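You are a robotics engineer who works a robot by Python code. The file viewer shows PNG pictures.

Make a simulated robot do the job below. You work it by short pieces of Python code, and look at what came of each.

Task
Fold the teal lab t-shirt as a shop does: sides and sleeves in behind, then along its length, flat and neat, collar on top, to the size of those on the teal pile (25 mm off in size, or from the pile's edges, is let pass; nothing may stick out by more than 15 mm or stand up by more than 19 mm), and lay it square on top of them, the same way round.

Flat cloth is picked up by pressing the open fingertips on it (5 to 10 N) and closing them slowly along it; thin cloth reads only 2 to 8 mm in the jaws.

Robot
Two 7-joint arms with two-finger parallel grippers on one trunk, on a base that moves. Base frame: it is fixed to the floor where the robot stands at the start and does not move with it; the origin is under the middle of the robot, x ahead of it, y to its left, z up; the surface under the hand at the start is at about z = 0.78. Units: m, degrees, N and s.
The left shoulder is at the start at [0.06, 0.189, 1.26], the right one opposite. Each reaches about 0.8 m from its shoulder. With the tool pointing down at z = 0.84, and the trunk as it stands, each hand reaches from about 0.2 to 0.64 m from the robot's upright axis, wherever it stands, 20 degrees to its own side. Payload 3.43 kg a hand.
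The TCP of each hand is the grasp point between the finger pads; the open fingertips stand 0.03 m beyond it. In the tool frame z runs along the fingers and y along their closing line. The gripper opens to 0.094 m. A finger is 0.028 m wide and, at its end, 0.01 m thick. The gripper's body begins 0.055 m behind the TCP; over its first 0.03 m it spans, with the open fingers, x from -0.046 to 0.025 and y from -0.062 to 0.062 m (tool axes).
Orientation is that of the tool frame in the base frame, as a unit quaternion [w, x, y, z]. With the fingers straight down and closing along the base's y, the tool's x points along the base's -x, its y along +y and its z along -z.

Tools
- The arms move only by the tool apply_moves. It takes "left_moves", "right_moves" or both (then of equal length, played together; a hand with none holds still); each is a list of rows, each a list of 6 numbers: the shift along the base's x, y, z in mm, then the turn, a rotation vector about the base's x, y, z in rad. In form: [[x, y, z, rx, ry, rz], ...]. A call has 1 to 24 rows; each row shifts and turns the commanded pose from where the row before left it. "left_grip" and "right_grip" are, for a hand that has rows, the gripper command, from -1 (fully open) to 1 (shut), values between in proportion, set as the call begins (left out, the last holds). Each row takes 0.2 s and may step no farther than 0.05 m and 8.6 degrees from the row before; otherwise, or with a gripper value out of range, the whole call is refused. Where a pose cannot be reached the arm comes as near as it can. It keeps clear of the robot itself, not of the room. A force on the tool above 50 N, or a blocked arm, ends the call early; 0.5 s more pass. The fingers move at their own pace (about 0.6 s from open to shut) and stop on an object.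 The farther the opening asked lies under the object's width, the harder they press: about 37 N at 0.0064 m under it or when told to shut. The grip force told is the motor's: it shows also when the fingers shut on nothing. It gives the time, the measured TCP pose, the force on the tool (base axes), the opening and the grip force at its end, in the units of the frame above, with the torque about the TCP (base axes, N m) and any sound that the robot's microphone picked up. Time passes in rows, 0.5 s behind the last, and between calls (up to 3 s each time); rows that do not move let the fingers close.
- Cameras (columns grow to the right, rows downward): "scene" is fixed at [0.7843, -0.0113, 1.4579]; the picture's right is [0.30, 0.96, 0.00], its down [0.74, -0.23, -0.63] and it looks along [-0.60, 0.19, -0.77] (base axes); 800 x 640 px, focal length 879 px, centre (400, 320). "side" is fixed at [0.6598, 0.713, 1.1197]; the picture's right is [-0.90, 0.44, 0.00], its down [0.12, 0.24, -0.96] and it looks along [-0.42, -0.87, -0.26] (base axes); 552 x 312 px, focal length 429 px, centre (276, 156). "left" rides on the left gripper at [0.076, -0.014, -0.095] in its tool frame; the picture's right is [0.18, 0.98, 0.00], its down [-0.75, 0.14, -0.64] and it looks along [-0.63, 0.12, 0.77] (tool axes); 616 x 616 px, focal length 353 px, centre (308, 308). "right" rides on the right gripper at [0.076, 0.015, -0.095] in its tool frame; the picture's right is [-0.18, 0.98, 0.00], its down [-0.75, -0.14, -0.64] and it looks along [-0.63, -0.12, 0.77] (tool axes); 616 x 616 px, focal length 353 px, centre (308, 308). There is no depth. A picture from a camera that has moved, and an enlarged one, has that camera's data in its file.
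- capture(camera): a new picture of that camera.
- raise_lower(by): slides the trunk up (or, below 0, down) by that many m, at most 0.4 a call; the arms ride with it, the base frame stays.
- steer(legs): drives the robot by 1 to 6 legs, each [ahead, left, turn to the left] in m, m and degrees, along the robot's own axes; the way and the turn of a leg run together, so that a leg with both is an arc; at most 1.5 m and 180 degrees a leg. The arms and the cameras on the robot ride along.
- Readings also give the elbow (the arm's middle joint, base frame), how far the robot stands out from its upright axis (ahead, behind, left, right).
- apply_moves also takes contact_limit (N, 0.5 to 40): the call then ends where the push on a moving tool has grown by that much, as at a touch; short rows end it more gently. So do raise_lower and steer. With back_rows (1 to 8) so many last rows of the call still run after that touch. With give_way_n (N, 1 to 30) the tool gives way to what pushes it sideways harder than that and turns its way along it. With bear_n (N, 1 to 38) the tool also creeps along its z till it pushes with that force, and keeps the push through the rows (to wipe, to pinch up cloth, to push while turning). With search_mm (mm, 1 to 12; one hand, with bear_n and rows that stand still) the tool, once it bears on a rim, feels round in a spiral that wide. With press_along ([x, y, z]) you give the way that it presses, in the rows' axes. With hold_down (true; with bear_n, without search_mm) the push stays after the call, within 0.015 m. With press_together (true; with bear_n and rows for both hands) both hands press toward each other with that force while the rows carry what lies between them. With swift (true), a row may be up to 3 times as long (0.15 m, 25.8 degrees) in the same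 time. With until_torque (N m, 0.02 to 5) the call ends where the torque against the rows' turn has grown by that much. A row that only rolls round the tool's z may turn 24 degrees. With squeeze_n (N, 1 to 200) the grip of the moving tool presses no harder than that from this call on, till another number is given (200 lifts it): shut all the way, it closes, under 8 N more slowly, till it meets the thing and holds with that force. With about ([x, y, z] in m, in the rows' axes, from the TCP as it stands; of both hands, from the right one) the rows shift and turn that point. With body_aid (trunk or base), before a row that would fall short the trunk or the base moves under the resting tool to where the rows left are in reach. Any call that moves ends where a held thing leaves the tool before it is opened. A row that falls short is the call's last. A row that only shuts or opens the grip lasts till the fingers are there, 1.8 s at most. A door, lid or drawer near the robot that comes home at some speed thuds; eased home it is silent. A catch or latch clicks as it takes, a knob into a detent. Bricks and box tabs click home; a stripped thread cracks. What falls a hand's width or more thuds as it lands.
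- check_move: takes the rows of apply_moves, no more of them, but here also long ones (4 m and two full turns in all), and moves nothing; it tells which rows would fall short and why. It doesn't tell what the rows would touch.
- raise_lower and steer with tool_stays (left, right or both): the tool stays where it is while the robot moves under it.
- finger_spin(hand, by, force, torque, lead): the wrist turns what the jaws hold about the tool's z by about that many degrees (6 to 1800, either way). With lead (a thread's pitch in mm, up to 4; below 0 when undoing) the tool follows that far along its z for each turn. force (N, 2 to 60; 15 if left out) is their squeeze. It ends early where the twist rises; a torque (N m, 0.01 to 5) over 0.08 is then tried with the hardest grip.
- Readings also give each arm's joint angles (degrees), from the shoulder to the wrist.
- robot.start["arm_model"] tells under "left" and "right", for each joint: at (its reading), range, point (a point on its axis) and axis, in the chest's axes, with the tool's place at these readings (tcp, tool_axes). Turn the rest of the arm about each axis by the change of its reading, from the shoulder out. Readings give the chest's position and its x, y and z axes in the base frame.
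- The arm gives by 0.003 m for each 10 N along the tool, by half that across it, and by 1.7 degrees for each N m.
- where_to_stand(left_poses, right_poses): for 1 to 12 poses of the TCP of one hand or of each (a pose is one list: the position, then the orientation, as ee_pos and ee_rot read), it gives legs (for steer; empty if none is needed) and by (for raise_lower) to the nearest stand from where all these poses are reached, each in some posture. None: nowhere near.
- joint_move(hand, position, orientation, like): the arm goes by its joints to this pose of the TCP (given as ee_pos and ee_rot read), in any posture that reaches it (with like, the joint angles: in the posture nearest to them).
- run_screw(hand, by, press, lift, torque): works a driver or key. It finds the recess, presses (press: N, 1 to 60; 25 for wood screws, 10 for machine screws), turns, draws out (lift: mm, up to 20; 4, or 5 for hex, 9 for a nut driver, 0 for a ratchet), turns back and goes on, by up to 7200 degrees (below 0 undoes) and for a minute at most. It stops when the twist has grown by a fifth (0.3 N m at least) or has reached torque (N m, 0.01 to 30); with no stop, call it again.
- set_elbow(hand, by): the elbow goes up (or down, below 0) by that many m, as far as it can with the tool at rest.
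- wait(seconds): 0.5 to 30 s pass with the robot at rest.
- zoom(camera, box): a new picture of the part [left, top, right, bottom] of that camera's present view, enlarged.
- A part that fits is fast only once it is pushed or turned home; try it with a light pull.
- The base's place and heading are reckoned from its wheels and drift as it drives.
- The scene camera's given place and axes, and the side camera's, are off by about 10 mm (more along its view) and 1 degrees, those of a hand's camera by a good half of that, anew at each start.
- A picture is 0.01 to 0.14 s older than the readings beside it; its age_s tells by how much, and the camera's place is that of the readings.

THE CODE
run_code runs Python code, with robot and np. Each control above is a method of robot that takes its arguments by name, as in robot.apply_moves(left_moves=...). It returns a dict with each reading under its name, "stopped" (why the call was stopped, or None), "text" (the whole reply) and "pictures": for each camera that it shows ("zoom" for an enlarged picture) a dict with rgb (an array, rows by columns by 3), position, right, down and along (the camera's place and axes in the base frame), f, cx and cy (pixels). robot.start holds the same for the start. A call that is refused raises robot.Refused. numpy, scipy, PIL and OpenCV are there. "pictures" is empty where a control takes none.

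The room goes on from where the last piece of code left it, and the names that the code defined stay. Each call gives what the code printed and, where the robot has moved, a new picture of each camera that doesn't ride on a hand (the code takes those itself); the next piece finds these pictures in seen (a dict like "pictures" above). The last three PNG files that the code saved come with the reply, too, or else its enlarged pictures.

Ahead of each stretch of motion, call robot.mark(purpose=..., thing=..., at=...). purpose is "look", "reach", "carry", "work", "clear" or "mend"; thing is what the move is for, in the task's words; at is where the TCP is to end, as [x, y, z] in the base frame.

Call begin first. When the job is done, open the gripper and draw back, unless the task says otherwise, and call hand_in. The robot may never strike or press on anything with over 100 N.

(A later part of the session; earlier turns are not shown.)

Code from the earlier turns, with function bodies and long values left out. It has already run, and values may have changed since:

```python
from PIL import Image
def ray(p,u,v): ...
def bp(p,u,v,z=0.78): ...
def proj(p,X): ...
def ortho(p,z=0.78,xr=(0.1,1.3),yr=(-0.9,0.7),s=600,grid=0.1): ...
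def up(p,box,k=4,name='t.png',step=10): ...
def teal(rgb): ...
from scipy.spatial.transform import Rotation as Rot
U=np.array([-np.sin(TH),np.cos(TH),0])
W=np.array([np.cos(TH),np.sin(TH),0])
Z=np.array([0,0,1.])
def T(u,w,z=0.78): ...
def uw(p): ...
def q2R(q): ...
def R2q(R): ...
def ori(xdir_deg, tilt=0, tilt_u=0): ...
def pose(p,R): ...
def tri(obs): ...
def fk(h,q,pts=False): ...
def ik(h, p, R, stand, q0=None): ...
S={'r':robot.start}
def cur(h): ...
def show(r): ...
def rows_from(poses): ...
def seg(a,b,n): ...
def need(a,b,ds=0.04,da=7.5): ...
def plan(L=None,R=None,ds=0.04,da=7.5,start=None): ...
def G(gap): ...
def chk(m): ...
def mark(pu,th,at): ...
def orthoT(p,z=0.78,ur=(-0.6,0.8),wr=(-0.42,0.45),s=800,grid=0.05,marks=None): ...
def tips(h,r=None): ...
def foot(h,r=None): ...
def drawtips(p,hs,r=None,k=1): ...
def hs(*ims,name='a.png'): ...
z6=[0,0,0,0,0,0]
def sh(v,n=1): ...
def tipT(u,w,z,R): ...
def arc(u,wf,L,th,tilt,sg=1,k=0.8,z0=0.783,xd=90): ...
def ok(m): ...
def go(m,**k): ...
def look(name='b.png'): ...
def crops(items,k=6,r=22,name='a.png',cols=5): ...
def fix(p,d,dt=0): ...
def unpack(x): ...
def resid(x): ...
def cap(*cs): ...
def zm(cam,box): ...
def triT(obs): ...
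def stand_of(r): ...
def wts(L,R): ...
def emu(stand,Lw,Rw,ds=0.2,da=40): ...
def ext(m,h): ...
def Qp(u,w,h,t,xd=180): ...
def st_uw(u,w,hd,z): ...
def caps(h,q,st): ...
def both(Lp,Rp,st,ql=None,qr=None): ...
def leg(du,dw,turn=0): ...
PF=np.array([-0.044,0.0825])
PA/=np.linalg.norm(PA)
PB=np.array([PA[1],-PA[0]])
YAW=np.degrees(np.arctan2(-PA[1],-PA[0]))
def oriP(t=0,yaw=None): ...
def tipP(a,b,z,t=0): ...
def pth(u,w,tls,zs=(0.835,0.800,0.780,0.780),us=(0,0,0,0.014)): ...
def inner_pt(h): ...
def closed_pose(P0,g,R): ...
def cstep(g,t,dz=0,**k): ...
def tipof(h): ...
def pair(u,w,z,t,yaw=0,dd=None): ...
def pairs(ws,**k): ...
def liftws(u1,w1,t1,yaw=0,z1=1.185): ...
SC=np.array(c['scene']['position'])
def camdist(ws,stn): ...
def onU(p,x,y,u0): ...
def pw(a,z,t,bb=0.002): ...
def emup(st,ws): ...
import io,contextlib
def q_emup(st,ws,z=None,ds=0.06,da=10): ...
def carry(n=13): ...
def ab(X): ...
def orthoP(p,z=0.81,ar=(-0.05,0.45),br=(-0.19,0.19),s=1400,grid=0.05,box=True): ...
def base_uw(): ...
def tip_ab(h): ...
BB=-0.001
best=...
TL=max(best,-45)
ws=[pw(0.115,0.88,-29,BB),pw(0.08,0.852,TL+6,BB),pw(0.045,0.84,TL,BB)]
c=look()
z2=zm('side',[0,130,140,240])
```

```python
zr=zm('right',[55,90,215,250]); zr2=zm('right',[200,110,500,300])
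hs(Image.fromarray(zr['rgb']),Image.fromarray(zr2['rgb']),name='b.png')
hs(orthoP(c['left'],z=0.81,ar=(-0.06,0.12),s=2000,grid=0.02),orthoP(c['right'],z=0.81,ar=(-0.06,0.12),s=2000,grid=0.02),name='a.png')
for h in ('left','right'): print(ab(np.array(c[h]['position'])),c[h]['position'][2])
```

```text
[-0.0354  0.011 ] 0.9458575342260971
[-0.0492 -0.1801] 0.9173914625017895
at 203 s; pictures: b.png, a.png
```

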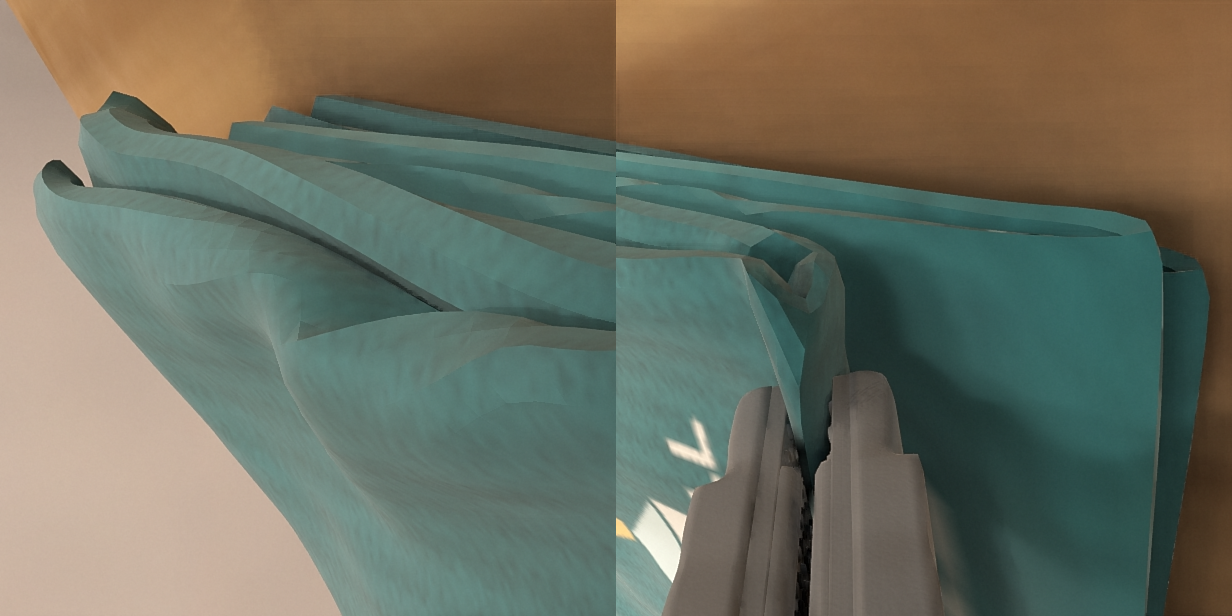

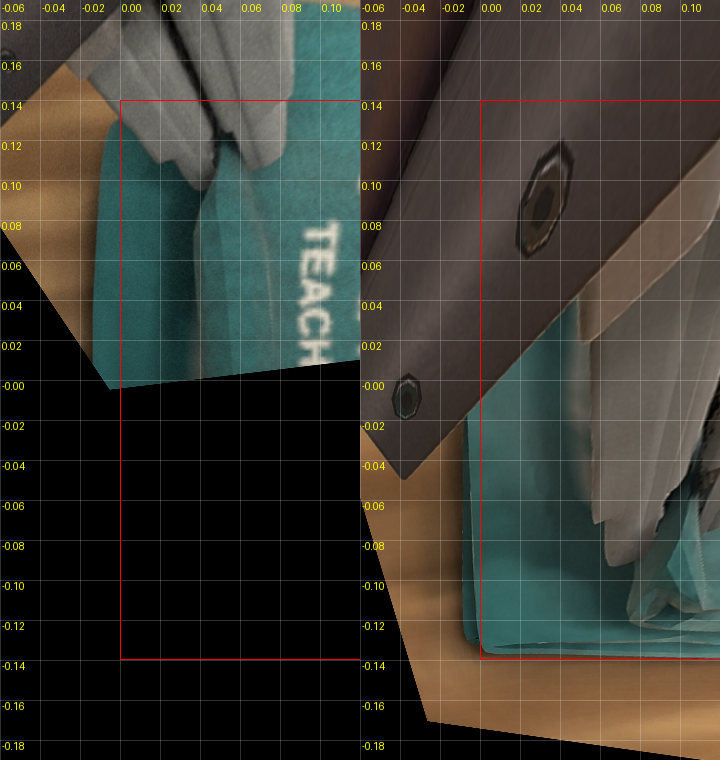

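```python
r=go(pairs([pw(0.022,0.837,TL,BB),pw(0.002,0.834,TL,BB)],ds=0.008))
print(tip_ab('left'),tip_ab('right'))
c=look()
zr=zm('right',[55,90,215,250]); zr2=zm('right',[200,110,420,330])
hs(Image.fromarray(zr['rgb']),Image.fromarray(zr2['rgb']),name='a.png')
z2=zm('side',[0,130,140,240]); Image.fromarray(z2['rgb']).resize((1104,624),Image.BICUBIC).save('c.png')
```

```text
6 rows: every row is in reach
t 204.2 stopped None base [0.2508, -0.1293, 0.6] chest z 1.2907
  left uw [-0.0366  0.1818] z 0.8535 tip [-0.0576  0.178 ] 0.8324 F [0.0, -1.0, 0.4] gap 0.007 gf 20.0 q [-8.3, 91.1, 16.4, 39.7, 70.3, 47.3, -43.8]
  right uw [-0.0134 -0.0122] z 0.8566 tip [-0.0342 -0.0161] 0.8354 F [0.0, -1.7, -1.6] gap 0.0066 gf 24.5 q [-45.2, 75.3, 29.1, 62.4, -41.3, 54.2, 77.3]
[-0.0035  0.0964  0.8324] [ 0.0078 -0.0988  0.8354]
at 204 s; pictures: scene, side, b.png, a.png, c.png
```

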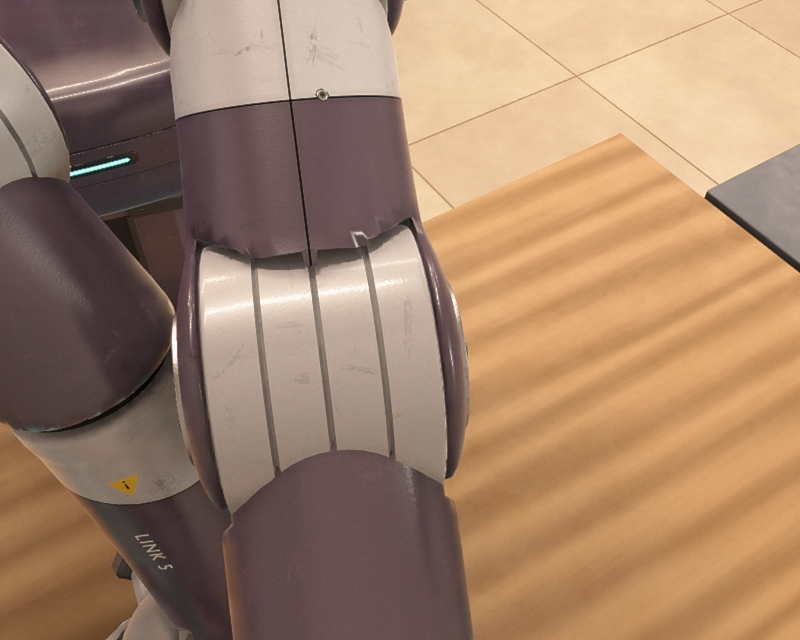

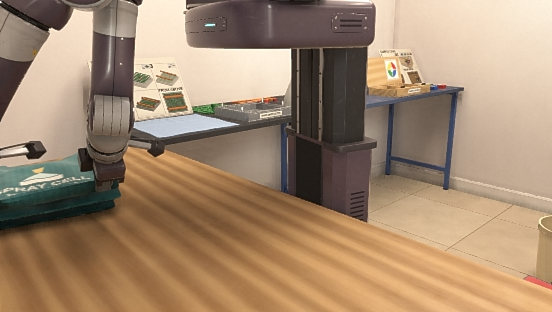

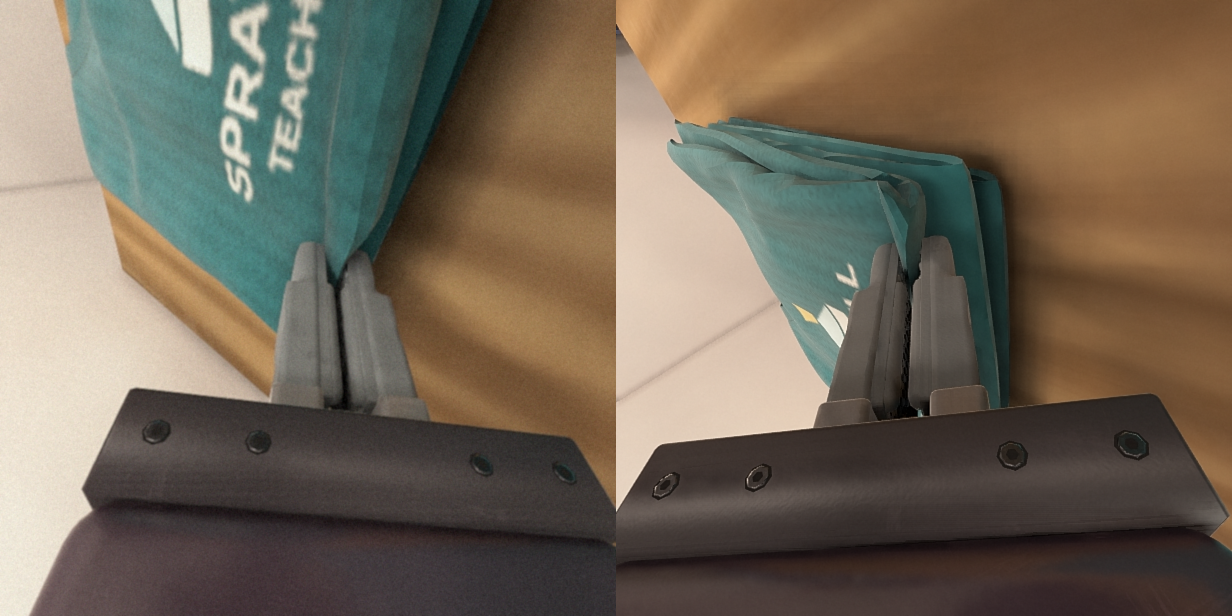

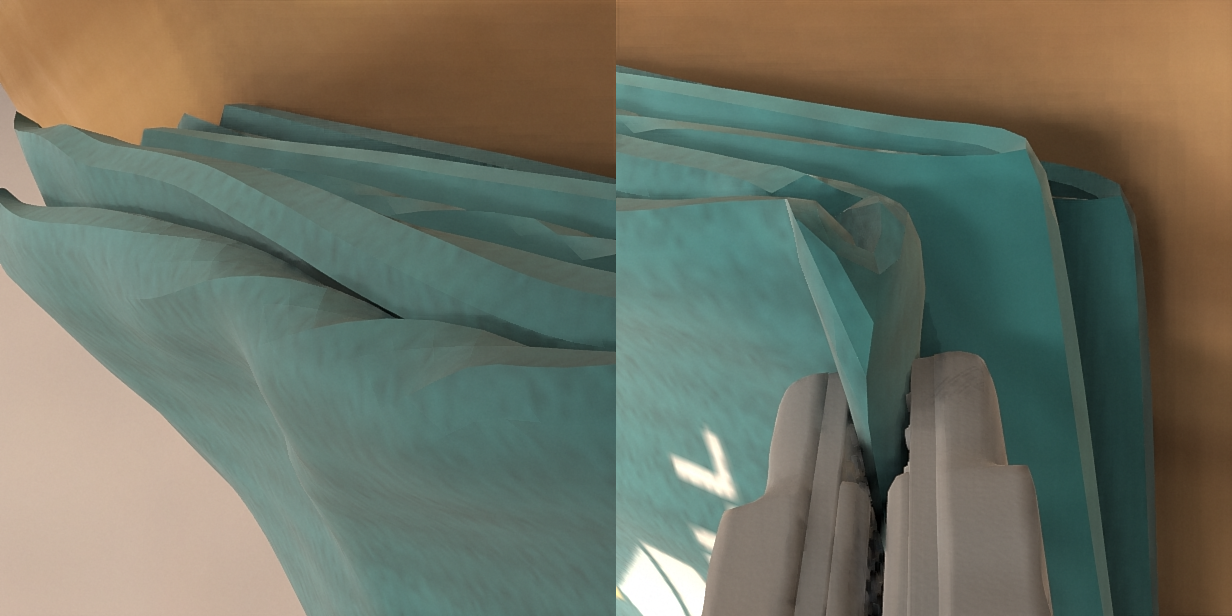

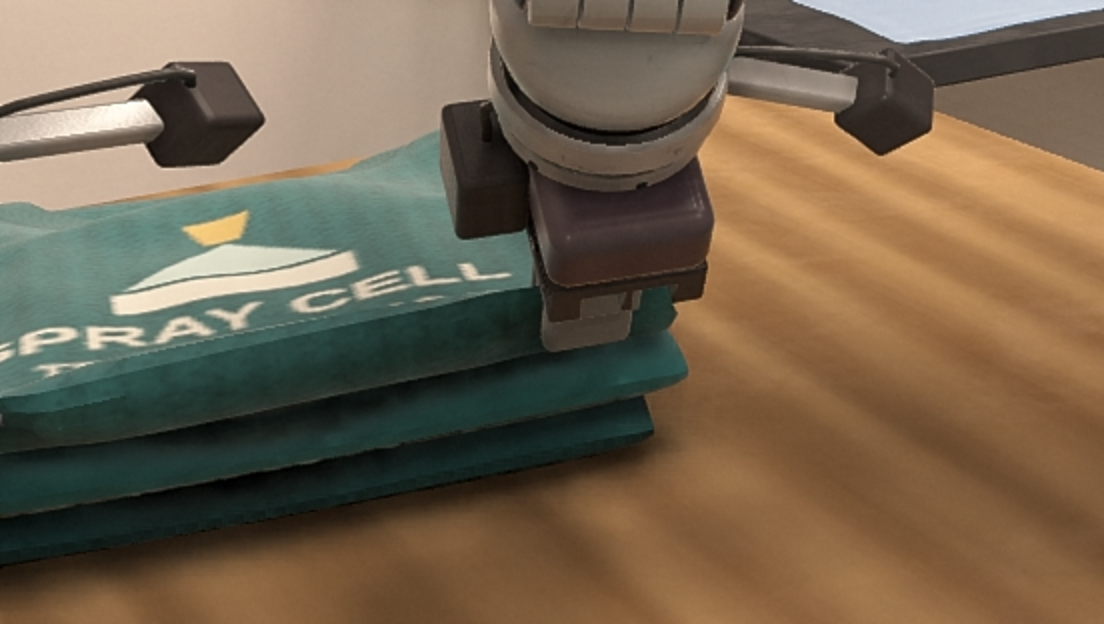

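```python
A3=PA[0]*U+PA[1]*W; B3=PB[0]*U+PB[1]*W
def onA(p,x,y,a0):
    d=ray(p,x,y); o=np.array(p['position']); t=(a0-ab(o)[0])/(d@A3); X=o+t*d; return np.round(np.r_[ab(X),X[2]],4)
def onB(p,x,y,b0):
    d=ray(p,x,y); o=np.array(p['position']); t=(b0-ab(o)[1])/(d@B3); X=o+t*d; return np.round(np.r_[ab(X),X[2]],4)
def onZ(p,x,y,z0):
    X=bp(p,x,y,z=z0); return np.round(np.r_[ab(X),X[2]],4)
def triP(obs):
    X,e=tri(obs); return np.round(np.r_[ab(X),X[2]],4),e
print('near shoulder',onA(c['right'],52,143,0.325),'hem corner',onA(c['right'],59,121,0.325),'pile corner',onA(c['right'],92,124,0.32))
print('pile near-fold corner',triP([(zr2,414,146),(z2,688/2,372/2)]))
print('my near-fold corner',triP([(zr2,262,268),(z2,675/2,310/2)]), onZ(zr2,262,268,0.835),onZ(zr2,290,205,0.825),onZ(zr2,172,198,0.848))
for xy in [(101,183),(170,232),(240,297),(272,325)]: print('far edge',xy,onZ(c['left'],*xy,0.83),onZ(c['left'],*xy,0.84))
print('print S',triP([(c['left'],248,193),(z2,0,362/2)]))
print('yellow',triP([(c['right'],188,312),(z2,215/2,228/2)]))
print('side: pile edge',onA(z2,688/2,372/2,-0.003),'my edge',onA(z2,675/2,310/2,0.005),'shoulder',onA(z2,438/2,132/2,0.32),onA(z2,300/2,178/2,0.25))
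```

```text
near shoulder [ 0.325  -0.1301  0.842 ] hem corner [ 0.325  -0.1443  0.8271] pile corner [ 0.32   -0.1353  0.8035]
pile near-fold corner (array([-0.0033, -0.138 ,  0.8116]), [0.0033, 0.0033])
my near-fold corner (array([-0.0053, -0.135 ,  0.8389]), [0.0055, 0.0055]) [ 0.0071 -0.1266  0.835 ] [ 0.0109 -0.1305  0.825 ] [ 0.004  -0.1414  0.848 ]
far edge (101, 183) [0.2738 0.1684 0.83  ] [0.2416 0.1541 0.84  ]
far edge (170, 232) [0.144 0.153 0.83 ] [0.1236 0.1401 0.84  ]
far edge (240, 297) [0.0573 0.1541 0.83  ] [0.0449 0.1411 0.84  ]
far edge (272, 325) [0.0262 0.1533 0.83  ] [0.0166 0.1404 0.84  ]
print S (array([0.031 , 0.0695, 0.8483]), [0.0038, 0.0038])
yellow (array([ 0.1647, -0.0055,  0.8454]), [0.0003, 0.0003])
side: pile edge [-0.0029 -0.1406  0.8089] my edge [ 0.005  -0.1401  0.8306] shoulder [ 0.32   -0.1072  0.8347] [ 0.25   -0.0432  0.8393]
at 204 s; pictures: none, as the robot has not moved
```

```python
b=S['r']['robot x, y, heading']; stn=(b[0],b[1],b[2],S['r']['chest position'][2])
ws=[pw(-0.008,0.836,-45,BB),pw(-0.028,0.848,-43,BB),pw(-0.035,0.88,-38,BB),pw(-0.01,0.95,-28,-0.01),pw(0.03,1.02,-20,-0.02)]
print(camdist(ws,stn))
m=pairs(ws,ds=0.03); m={k:[z6]+v for k,v in m.items()}
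mark('clear','teal lab t-shirt',pair(*ws[-1])[0][0])
r=go(m,left_grip=G(0.028),right_grip=G(0.028),squeeze_n=200)
c=look()
hs(orthoP(c['left'],z=0.835,ar=(-0.05,0.42),s=1400),orthoP(c['right'],z=0.835,ar=(-0.05,0.42),s=1400),name='a.png')
z2=zm('side',[0,130,140,240]); Image.fromarray(z2['rgb']).resize((1104,624),Image.BICUBIC).save('c.png')
```

```text
[0.303, 0.28, 0.24, 0.191, 0.174]
11 rows: every row is in reach
t 207.7 stopped None base [0.2508, -0.1293, 0.6] chest z 1.2895
  left uw [-0.072  0.158] z 1.0458 tip [-0.0821  0.1561] 1.0176 F [0.3, 0.1, 0.0] gap 0.028 gf 0.1 q [-21.8, 55.1, 10.2, 72.1, 30.2, 37.3, 2.9]
  right uw [-0.0487 -0.0376] z 1.0509 tip [-0.0588 -0.0394] 1.0227 F [0.0, -0.2, -1.0] gap 0.0276 gf 0.1 q [-31.7, 22.4, 33.4, 109.4, -38.4, 29.6, 62.9]
at 208 s; pictures: scene, side, b.png, a.png, c.png
```

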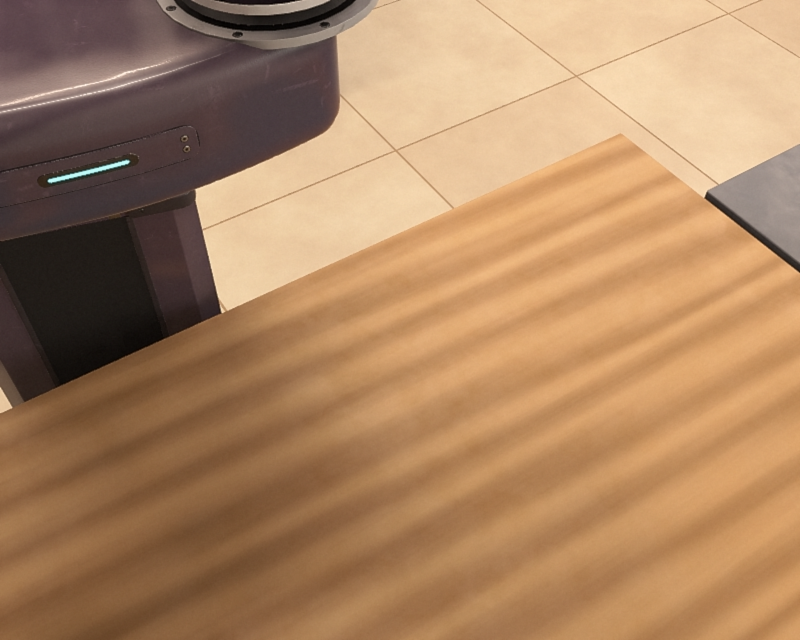

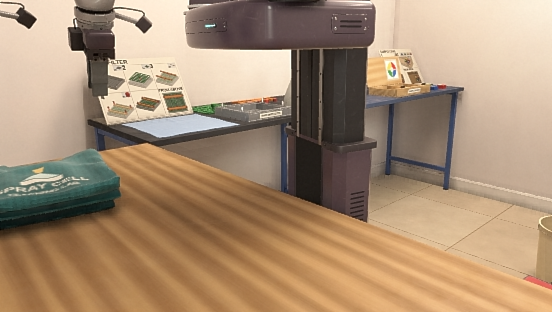

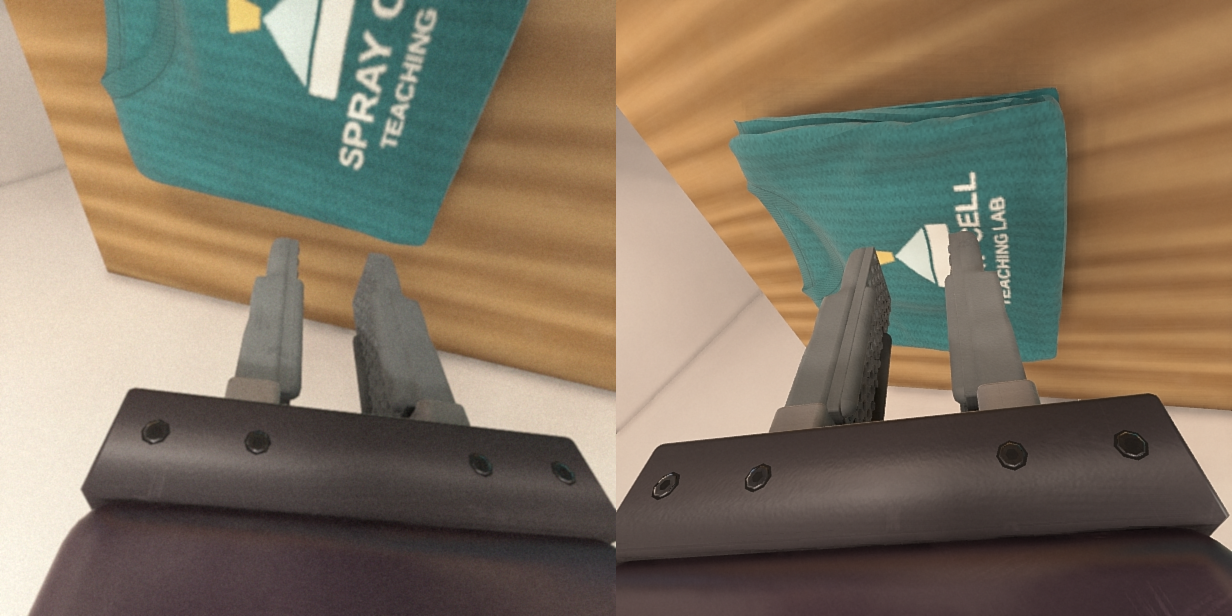

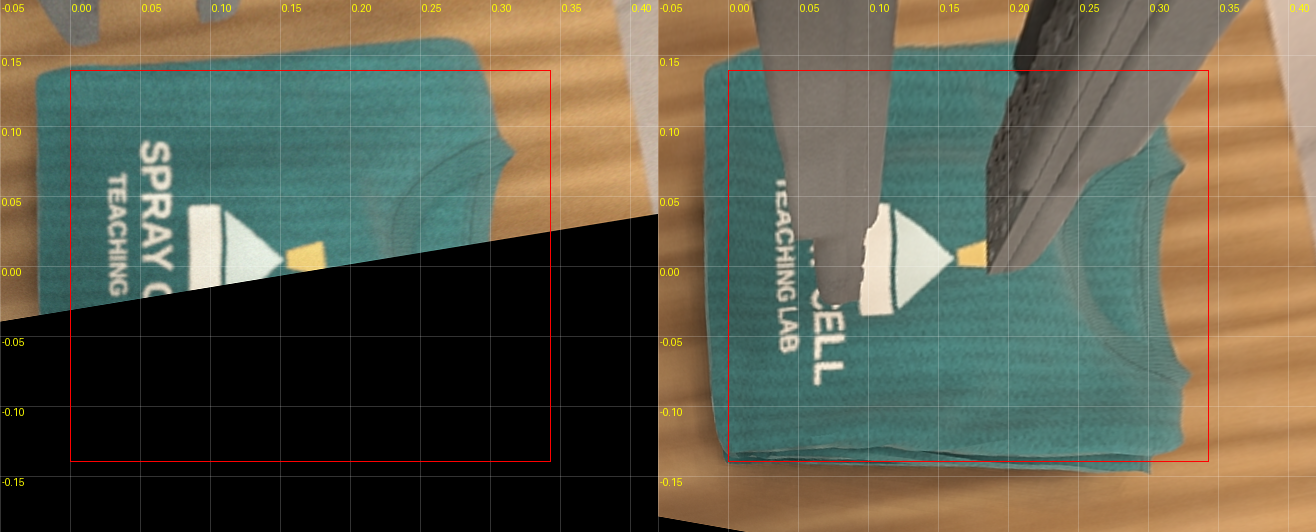

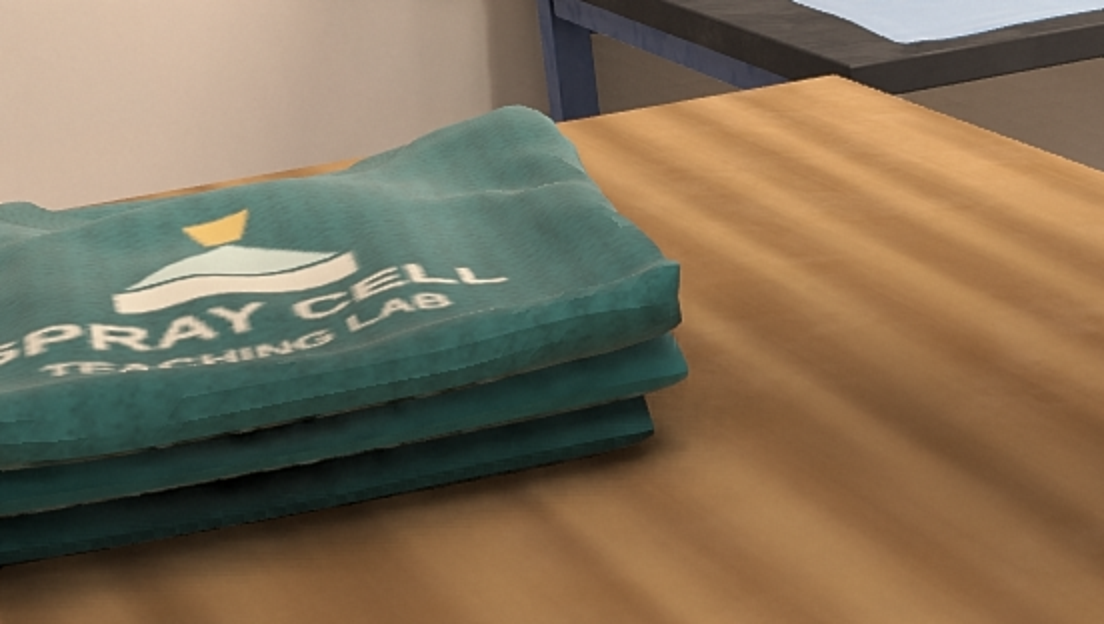

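```python
zA=zm('left',[80,0,280,200]); zB=zm('right',[100,90,320,310]); zC=zm('left',[340,60,540,260]); zD=zm('right',[330,70,490,230]); zE=zm('right',[340,240,480,380])
hs(Image.fromarray(zA['rgb']),Image.fromarray(zB['rgb']),name='a.png')
hs(Image.fromarray(zC['rgb']),Image.fromarray(zD['rgb']),Image.fromarray(zE['rgb']),name='b.png')
zS=zm('side',[40,140,135,215]); Image.fromarray(zS['rgb']).resize((1104,624),Image.BICUBIC).save('c.png')
FIN=dict(c)
```

```text
at 208 s; pictures: a.png, b.png, c.png
```

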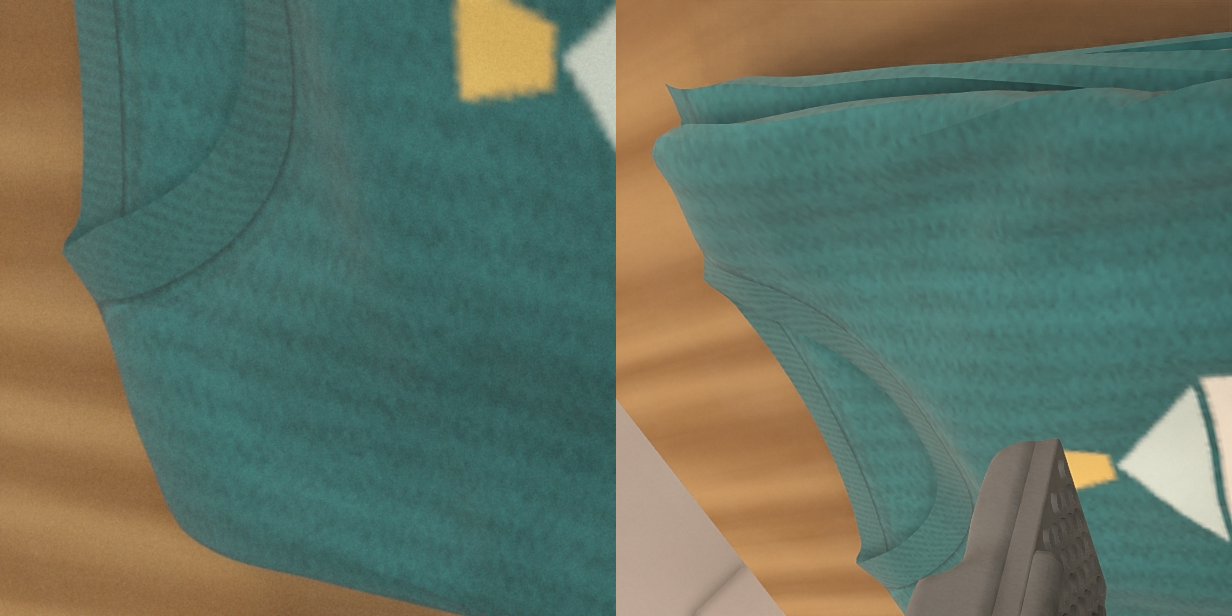

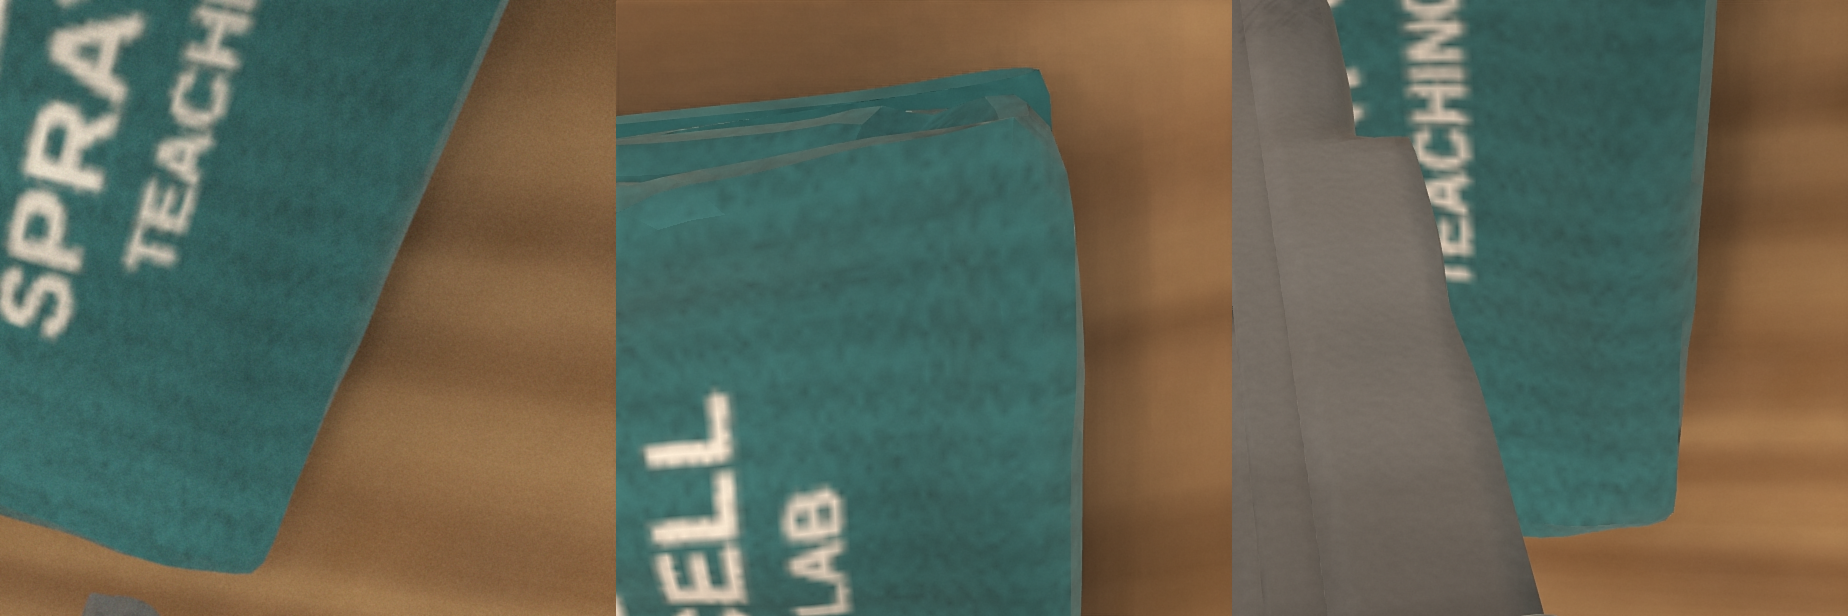

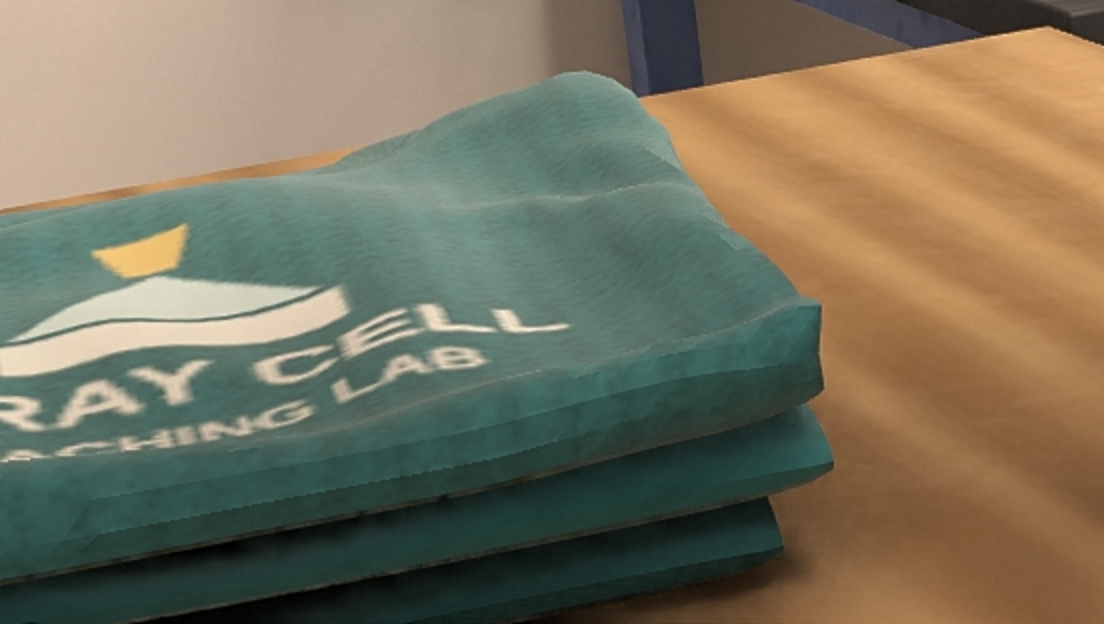

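```python
print('far collar tip',triP([(zA,64,250),(zB,242,561)]))
print('far collar seam',triP([(zA,101,303),(zB,273,588)]))
print('cone apex',triP([(zA,563,60),(zB,500,466),(zS,160/2,277/2)]))
print('yellow corner near',triP([(zB,494,455),(zS,180/2,268/2)]))
print('far fold corner',triP([(zC,258,570),(zE,438,516)]))
print('L end',triP([(zD,104,394),(zS,570/2,324/2)]))
print('B',triP([(zD,200,490),(zS,487/2,356/2)]))
print('near fold top corner',triP([(zD,395,118),(zS,818/2,302/2)]))
print('near shoulder top',triP([(zB,38,153),(zS,578/2,72/2)]))
for a0 in (0.28,0.30,0.32): print(a0,onA(zS,578/2,72/2,a0),onA(zB,38,153,a0),'hem corner',onA(zB,50,84,a0))
for z0 in (0.825,0.835,0.845): print(z0,'near tip',onZ(zB,89,279,z0),'far shoulder',onZ(zA,200,545,z0),'far tip L',onZ(zA,64,250,z0),'far tip R',onZ(zB,242,561,z0),'fold',onZ(zC,400,245,z0),onZ(zD,468,380,z0))
print('pile corner',onZ(zD,425,70,0.808))
print('side cam: pile top edge',onA(zS,833/2,462/2,-0.003),'lower shirt',onA(zS,782/2,545/2,-0.008),'table',onZ(zS,500,250,0.78))
```

```text
far collar tip (array([0.3415, 0.086 , 0.816 ]), [0.0036, 0.0036])
far collar seam (array([0.3214, 0.0965, 0.8235]), [0.0032, 0.0032])
cone apex (array([ 0.1521, -0.0016,  0.8424]), [0.0072, 0.0046, 0.0073])
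yellow corner near (array([ 0.1549, -0.0105,  0.8445]), [0.0043, 0.0043])
far fold corner (array([-0.0199,  0.1311,  0.8429]), [0.0035, 0.0035])
L end (array([ 0.0604, -0.09  ,  0.8386]), [0.0038, 0.0038])
B (array([ 0.0401, -0.0677,  0.8401]), [0.0037, 0.0037])
near fold top corner (array([ 0.001 , -0.1392,  0.8504]), [0.0029, 0.0029])
near shoulder top (array([ 0.3038, -0.1345,  0.8485]), [0.0046, 0.0046])
0.28 [ 0.2801 -0.1352  0.8515] [ 0.28   -0.1358  0.8722] hem corner [ 0.2799 -0.1519  0.8545]
0.3 [ 0.3    -0.1382  0.8469] [ 0.2999 -0.1317  0.855 ] hem corner [ 0.2999 -0.149   0.8361]
0.32 [ 0.32   -0.1411  0.8424] [ 0.3199 -0.1276  0.8377] hem corner [ 0.32   -0.1459  0.8177]
0.825 near tip [ 0.3419 -0.0736  0.825 ] far shoulder [0.2868 0.1679 0.825 ] far tip L [0.3273 0.0835 0.825 ] far tip R [0.3364 0.0795 0.825 ] fold [-0.0243  0.0463  0.825 ] [-0.0129 -0.0798  0.825 ]
0.835 near tip [ 0.3301 -0.0777  0.835 ] far shoulder [0.2779 0.1625 0.835 ] far tip L [0.3171 0.0807 0.835 ] far tip R [0.3248 0.0704 0.835 ] fold [-0.0235  0.0447  0.835 ] [-0.0132 -0.0838  0.835 ]
0.845 near tip [ 0.3182 -0.0818  0.845 ] far shoulder [0.2691 0.157  0.845 ] far tip L [0.307  0.0779 0.845 ] far tip R [0.3132 0.0614 0.845 ] fold [-0.0226  0.0431  0.845 ] [-0.0134 -0.0876  0.845 ]
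pile corner [ 0.0001 -0.1349  0.808 ]
side cam: pile top edge [-0.003  -0.1405  0.8091] lower shirt [-0.008  -0.1255  0.7921] table [ 0.0253 -0.1871  0.78  ]
at 208 s; pictures: none, as the robot has not moved
```

```python
def oriQ(xdeg,ta=0,tb=0):
    # pile frame: xdeg as ori(); ta: fingers toward +a (collar); tb: fingers toward +b (far)
    return Rot.from_rotvec(-Z*np.radians(YAW))*ori(xdeg,tb,-ta)
def tipQ(a,b_,z,R):
    q=PF+a*PA+b_*PB; return tipT(q[0],q[1],z,R)
def camof(h,pose_):
    off=np.array([0.076,-0.014,-0.095]) if h=='left' else np.array([0.076,0.015,-0.095])
    X=pose_[0]+pose_[1].apply(off); return np.round(np.r_[ab(X),X[2]],3)
for a,bb,z,ta,tb in [(0.06,0.165,1.0,28,0),(0.08,0.17,1.0,30,5),(0.1,0.175,0.98,35,8),(0.1,0.165,1.0,30,8),(0.12,0.18,0.98,35,12)]:
    p=tipQ(a,bb,z,oriQ(90,ta,tb)); m=plan([p],None,ds=0.04,da=8.3)
    q,e_=ik('left',*p,stn,S['r']['left_joint angles'])
    print((a,bb,z,ta,tb),camof('left',p),ext(m,'left'),q,e_,round(float(np.linalg.norm(caps('left',q,stn)-SC,axis=1).min()),3),end=' '); ok(m)
```

```text
(0.06, 0.165, 1.0, 28, 0) [-0.066  0.151  1.075] (np.float64(0.313), np.float64(1.046)) [-18.  88. -12.  43.  32.  53. -84.] 5.2 0.206 11 rows: every row is in reach
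(0.08, 0.17, 1.0, 30, 5) [-0.048  0.145  1.069] (np.float64(0.301), np.float64(1.038)) [-20.  82.   1.  36.  34.  48. -84.] 0.0 0.215 11 rows: every row is in reach
(0.1, 0.175, 0.98, 35, 8) [-0.032  0.144  1.036] (np.float64(0.299), np.float64(1.004)) [-21.  84.   4.  32.  42.  43. -89.] 0.0 0.236 11 rows: every row is in reach
(0.1, 0.165, 1.0, 30, 8) [-0.027  0.134  1.068] (np.float64(0.288), np.float64(1.036)) [-23.  78.   4.  39.  34.  42. -83.] 0.0 0.217 11 rows: every row is in reach
(0.12, 0.18, 0.98, 35, 12) [-0.011  0.14   1.034] (np.float64(0.294), np.float64(1.001)) [-23.  84.   5.  31.  40.  38. -86.] 0.0 0.245 11 rows: every row is in reach
at 208 s; pictures: scene, side
```

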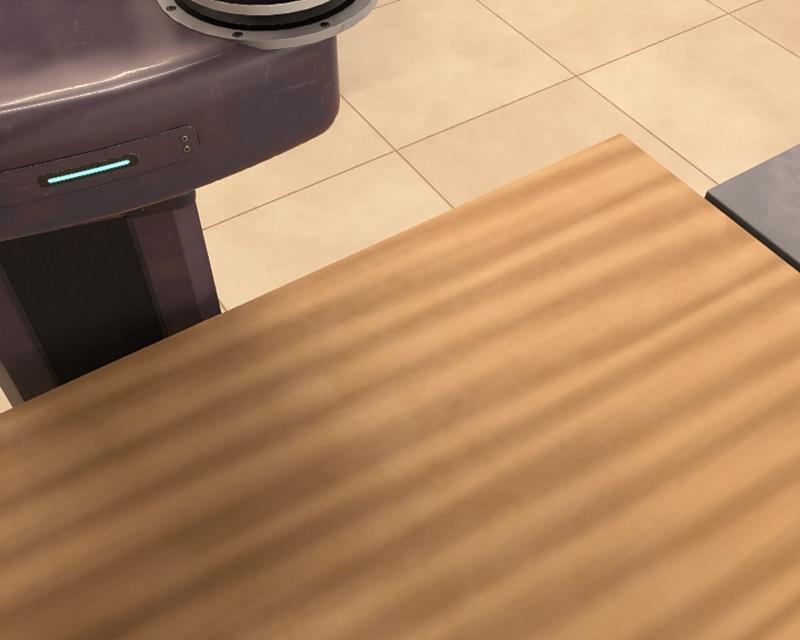

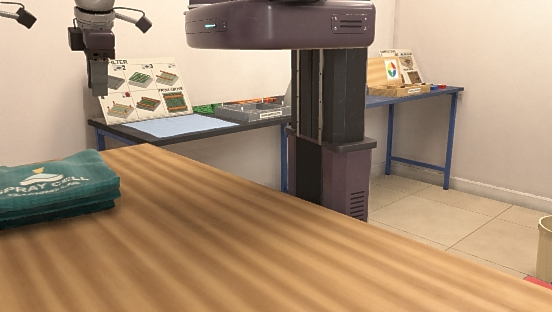

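```python
p=tipQ(0.08,0.183,1.0,oriQ(90,30,5)); m=plan([p],None,ds=0.04,da=8.3); print(ext(m,'left'))
mark('look','teal lab t-shirt',p[0])
r=go(m,left_grip=-1)
c=cap('left','right'); LK=c
print(ab(np.array(c['left']['position'])),c['left']['position'][2])
zF=zm('left',[130,20,430,320])
hs(Image.fromarray(c['left']['rgb']),Image.fromarray(zF['rgb']),name='b.png')
hs(orthoP(c['left'],z=0.835,ar=(-0.05,0.42),br=(-0.19,0.21),s=1700,grid=0.025),name='a.png')
```

```text
(np.float64(0.314), np.float64(1.038))
11 rows: every row is in reach
t 210.4 stopped None base [0.2508, -0.1293, 0.6] chest z 1.2945
  left uw [-0.1407  0.2473] z 1.0267 tip [-0.1558  0.2474] 1.0008 F [0.1, -0.3, 0.0] gap 0.0938 gf 0.1 q [-19.9, 86.1, -2.7, 31.8, 32.1, 50.8, -81.6]
  right uw [-0.0483 -0.0377] z 1.0504 tip [-0.0584 -0.0394] 1.0222 F [0.4, -0.5, -0.5] gap 0.0276 gf 0.0 q [-31.9, 21.4, 37.0, 106.8, -38.3, 29.8, 63.0]
[-0.0562  0.1463] 1.0668485218641168
at 210 s; pictures: scene, side, b.png, a.png
```

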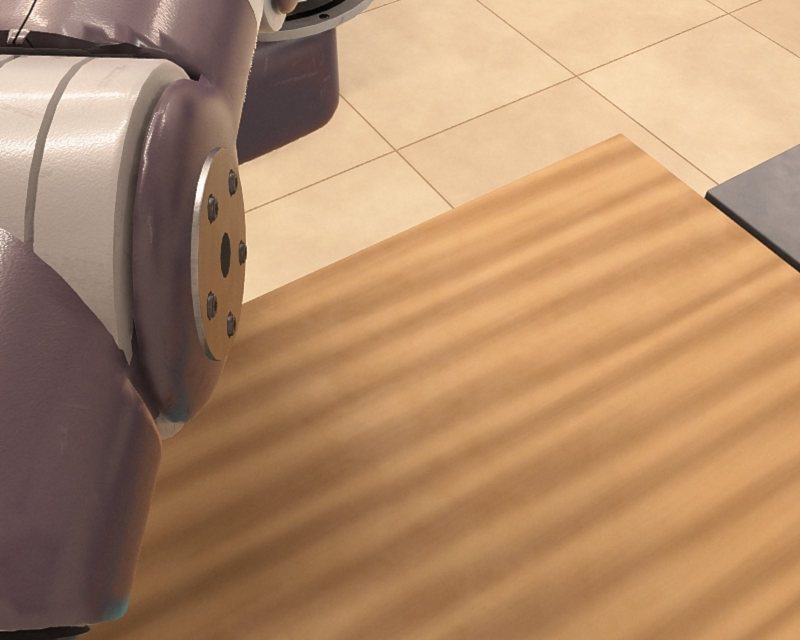

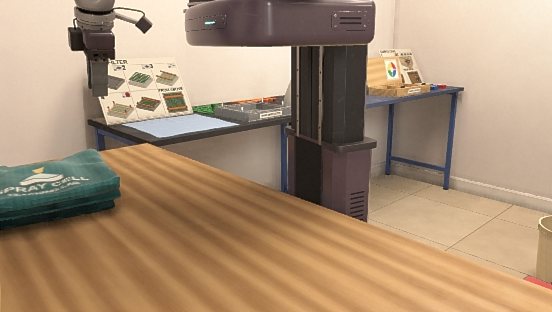

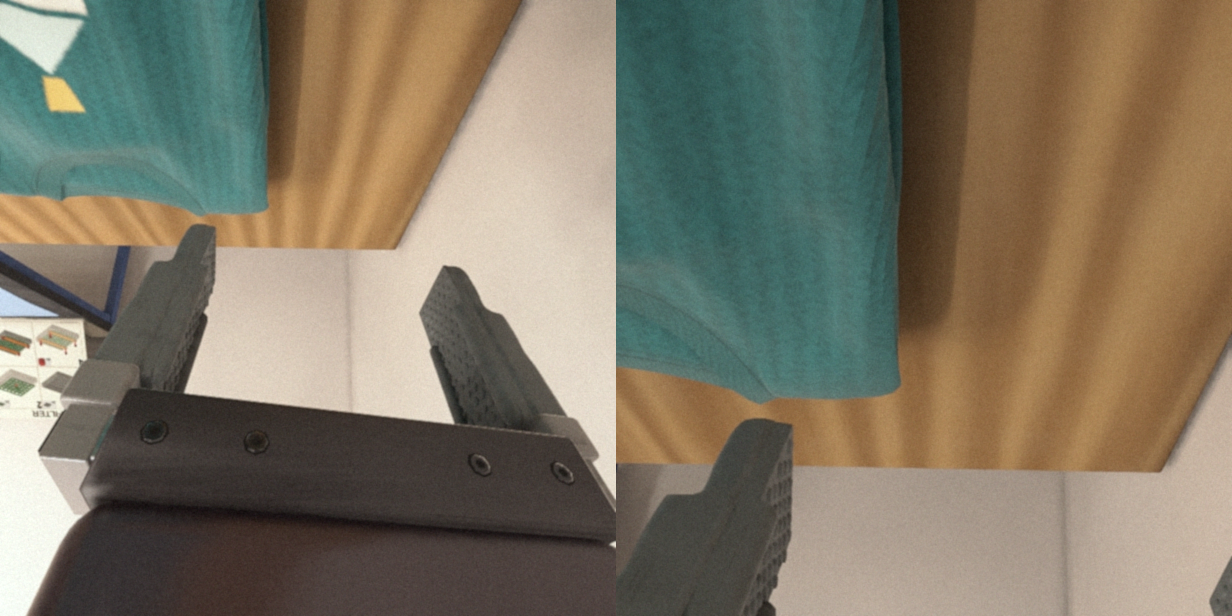

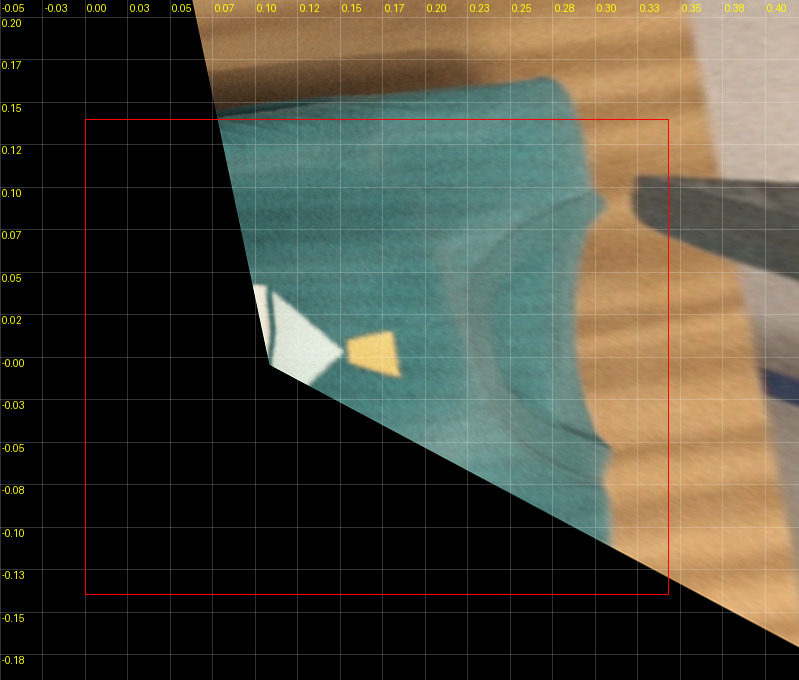

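```python
print('far tip',triP([(zF,150,403),(zA,64,250)]))
print('apex',triP([(c['left'],52,74),(zA,563,60)]))
print('yellow far corner',triP([(c['left'],86,111),(zA,461,100)]))
print('far shoulder',triP([(zF,280,386),(zA,197,543)]))
print('near tip',triP([(c['left'],62,199),(zB,89,279)]))
def q_emu(st,z,Lw,Rw,hd=0.5):
    f=io.StringIO()
    with contextlib.redirect_stdout(f):
        try: o=emu(st_uw(st[0],st[1],hd,z),Lw,Rw,ds=0.1,da=25)
        except Exception as ex: return 'ERR '+str(ex)[:80]
    return 'ok' if o else f.getvalue()[:260].strip()
Lk=tipQ(0.28,0.16,0.90,oriQ(90,0,8)); Rk=tipQ(0.37,-0.02,0.90,oriQ(270,-15,0))
print(camof('left',Lk),camof('right',Rk))
Lg=tipQ(0.27,0.15,0.815,oriQ(90,0,0)); Rg_=tipQ(0.28,-0.125,0.825,oriQ(270,0,5))
for st in [(-0.13,-0.335),(-0.19,-0.335)]:
    for z in (1.29,1.22):
        print(st,z,q_emu(st,z,[Lk,Lg],[Rk,Rg_]))
        both(Lg,Rg_,st_uw(st[0],st[1],0.5,z),ql=S['r']['left_joint angles'],qr=[-10,50,20,90,0,10,100])
```

```text
far tip (array([0.3431, 0.0879, 0.81  ]), [0.0005, 0.0005])
apex (array([0.1513, 0.0047, 0.8359]), [0.0004, 0.0004])
yellow far corner (array([0.1777, 0.0173, 0.8374]), [0.0006, 0.0006])
far shoulder (array([0.2828, 0.1641, 0.8295]), [0.0012, 0.0012])
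near tip (array([ 0.3471, -0.0718,  0.8141]), [0.0051, 0.0051])
[0.204 0.129 1.022] [ 0.476 -0.035  1.001]
(-0.13, -0.335) 1.29 6 rows: left hand would fall short: row 6 (row 6: joint 6 at its end (1 is at the shoulder); short by 0.011 m and 1.0 degrees; the last pose is in reach with the trunk moved by -0.2 m; with body_aid the robot looks for a place from which the rows are in reach)
  L [-27. 110. -12.  27.   0.  53. -58.] 8.9 R [-22.  25.  93.  62. 162.   3. 125.] 9.8 min dist 0.177
(-0.13, -0.335) 1.22 ok
  L [-27.  91.  -2.  38.   0.  53. -58.] 0.0 R [-24.   4.  93.  78. 119.  -2. 170.] 1.4 min dist 0.184
(-0.19, -0.335) 1.29 ok
  L [-22.  91.   7.  39.   0.  42. -63.] 0.0 R [-38.  26.  93.  57. 133.  -2. 170.] 6.8 min dist 0.169
(-0.19, -0.335) 1.22 ok
  L [-22.  76.  11.  53.   0.  41. -63.] 0.0 R [-39.   7.  90.  76. 133.  -4. 170.] 0.0 min dist 0.177
at 210 s; pictures: scene, side
```

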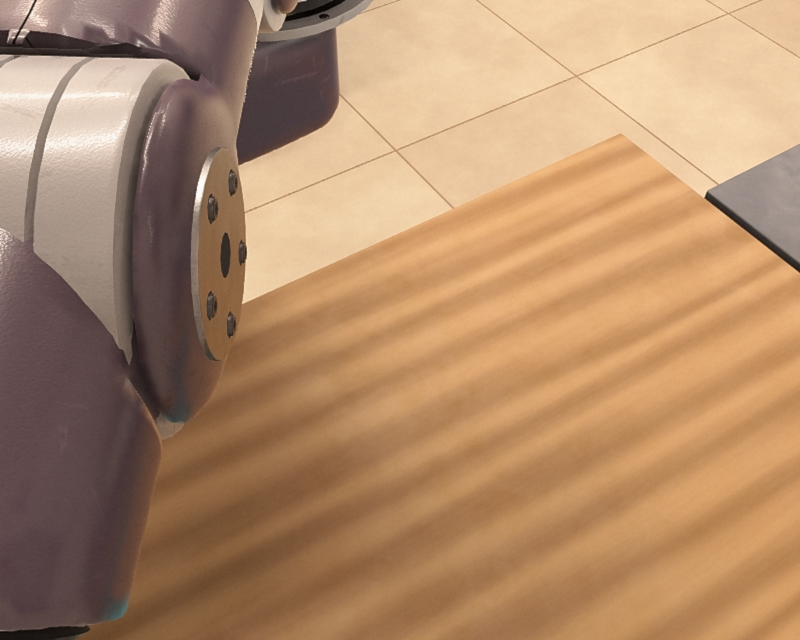

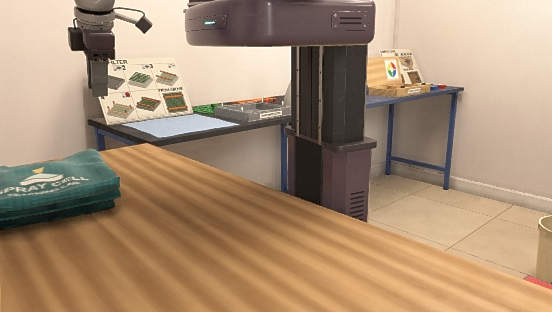

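```python
Lk=tipQ(0.30,0.185,0.97,oriQ(90,0,10)); Rk=tipQ(0.37,-0.03,0.96,oriQ(270,-18,6))
print(q_emu((-0.18,-0.337),1.2945,[Lk],[Rk]))
mark('mend','teal lab t-shirt',tipQ(0.27,0.15,0.82,oriQ(90))[0])
r=show(robot.steer(legs=[leg(*(np.array([-0.18,-0.337])-base_uw()))]))
print(base_uw(),tip_ab('left'),tip_ab('right'))
m=plan([Lk],[Rk],ds=0.04,da=8.3); print(ext(m,'left'))
r=go(m,left_grip=G(0.05),right_grip=-1)
r=show(robot.raise_lower(by=-0.07))
c=look()
```

```text
ok
t 213.0 stopped None base [0.3424, -0.4396, 1.1] chest z 1.2946
  left uw [-0.459   0.2517] z 1.0261 tip [-0.4741  0.2519] 1.0002 F [0.1, 0.1, -0.1] gap 0.0938 gf 0.0 q [-20.0, 86.0, -2.6, 31.9, 32.2, 50.6, -81.5]
  right uw [-0.3687 -0.034 ] z 1.0503 tip [-0.3787 -0.0356] 1.0221 F [0.2, -0.3, -0.9] gap 0.0276 gf 0.0 q [-31.9, 21.2, 37.1, 106.9, -38.6, 29.5, 63.3]
[-0.1934 -0.3344] [0.3933 0.2429 1.0002] [ 0.3503 -0.057   1.0221]
(np.float64(0.312), np.float64(1.041))
12 rows: every row is in reach
t 215.9 stopped None base [0.3424, -0.4396, 1.1] chest z 1.2918
  left uw [-0.3706  0.2065] z 1.0002 tip [-0.3716  0.2116] 0.9707 F [0.2, 0.0, -0.1] gap 0.0497 gf 0.0 q [-25.7, 65.0, 8.9, 61.1, -8.3, 36.3, -53.4]
  right uw [-0.4098 -0.0176] z 0.9879 tip [-0.4012 -0.0129] 0.9595 F [0.3, -0.9, 1.1] gap 0.0938 gf 0.0 q [1.2, 9.4, 71.8, 85.6, -114.0, -20.4, 21.3]
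t 217.2 stopped None base [0.3424, -0.4396, 1.1] chest z 1.2259
  left uw [-0.3706  0.2056] z 0.9311 tip [-0.3716  0.2107] 0.9016 F [0.3, -0.1, -0.1] gap 0.0497 gf 0.0 q [-25.7, 64.5, 11.0, 59.5, -8.3, 36.3, -53.3]
  right uw [-0.4106 -0.0181] z 0.9182 tip [-0.402  -0.0134] 0.8898 F [0.3, -0.8, 1.5] gap 0.0938 gf 0.1 q [1.3, 9.0, 73.9, 83.7, -114.8, -20.4, 22.1]
at 217 s; pictures: scene, side, b.png
```

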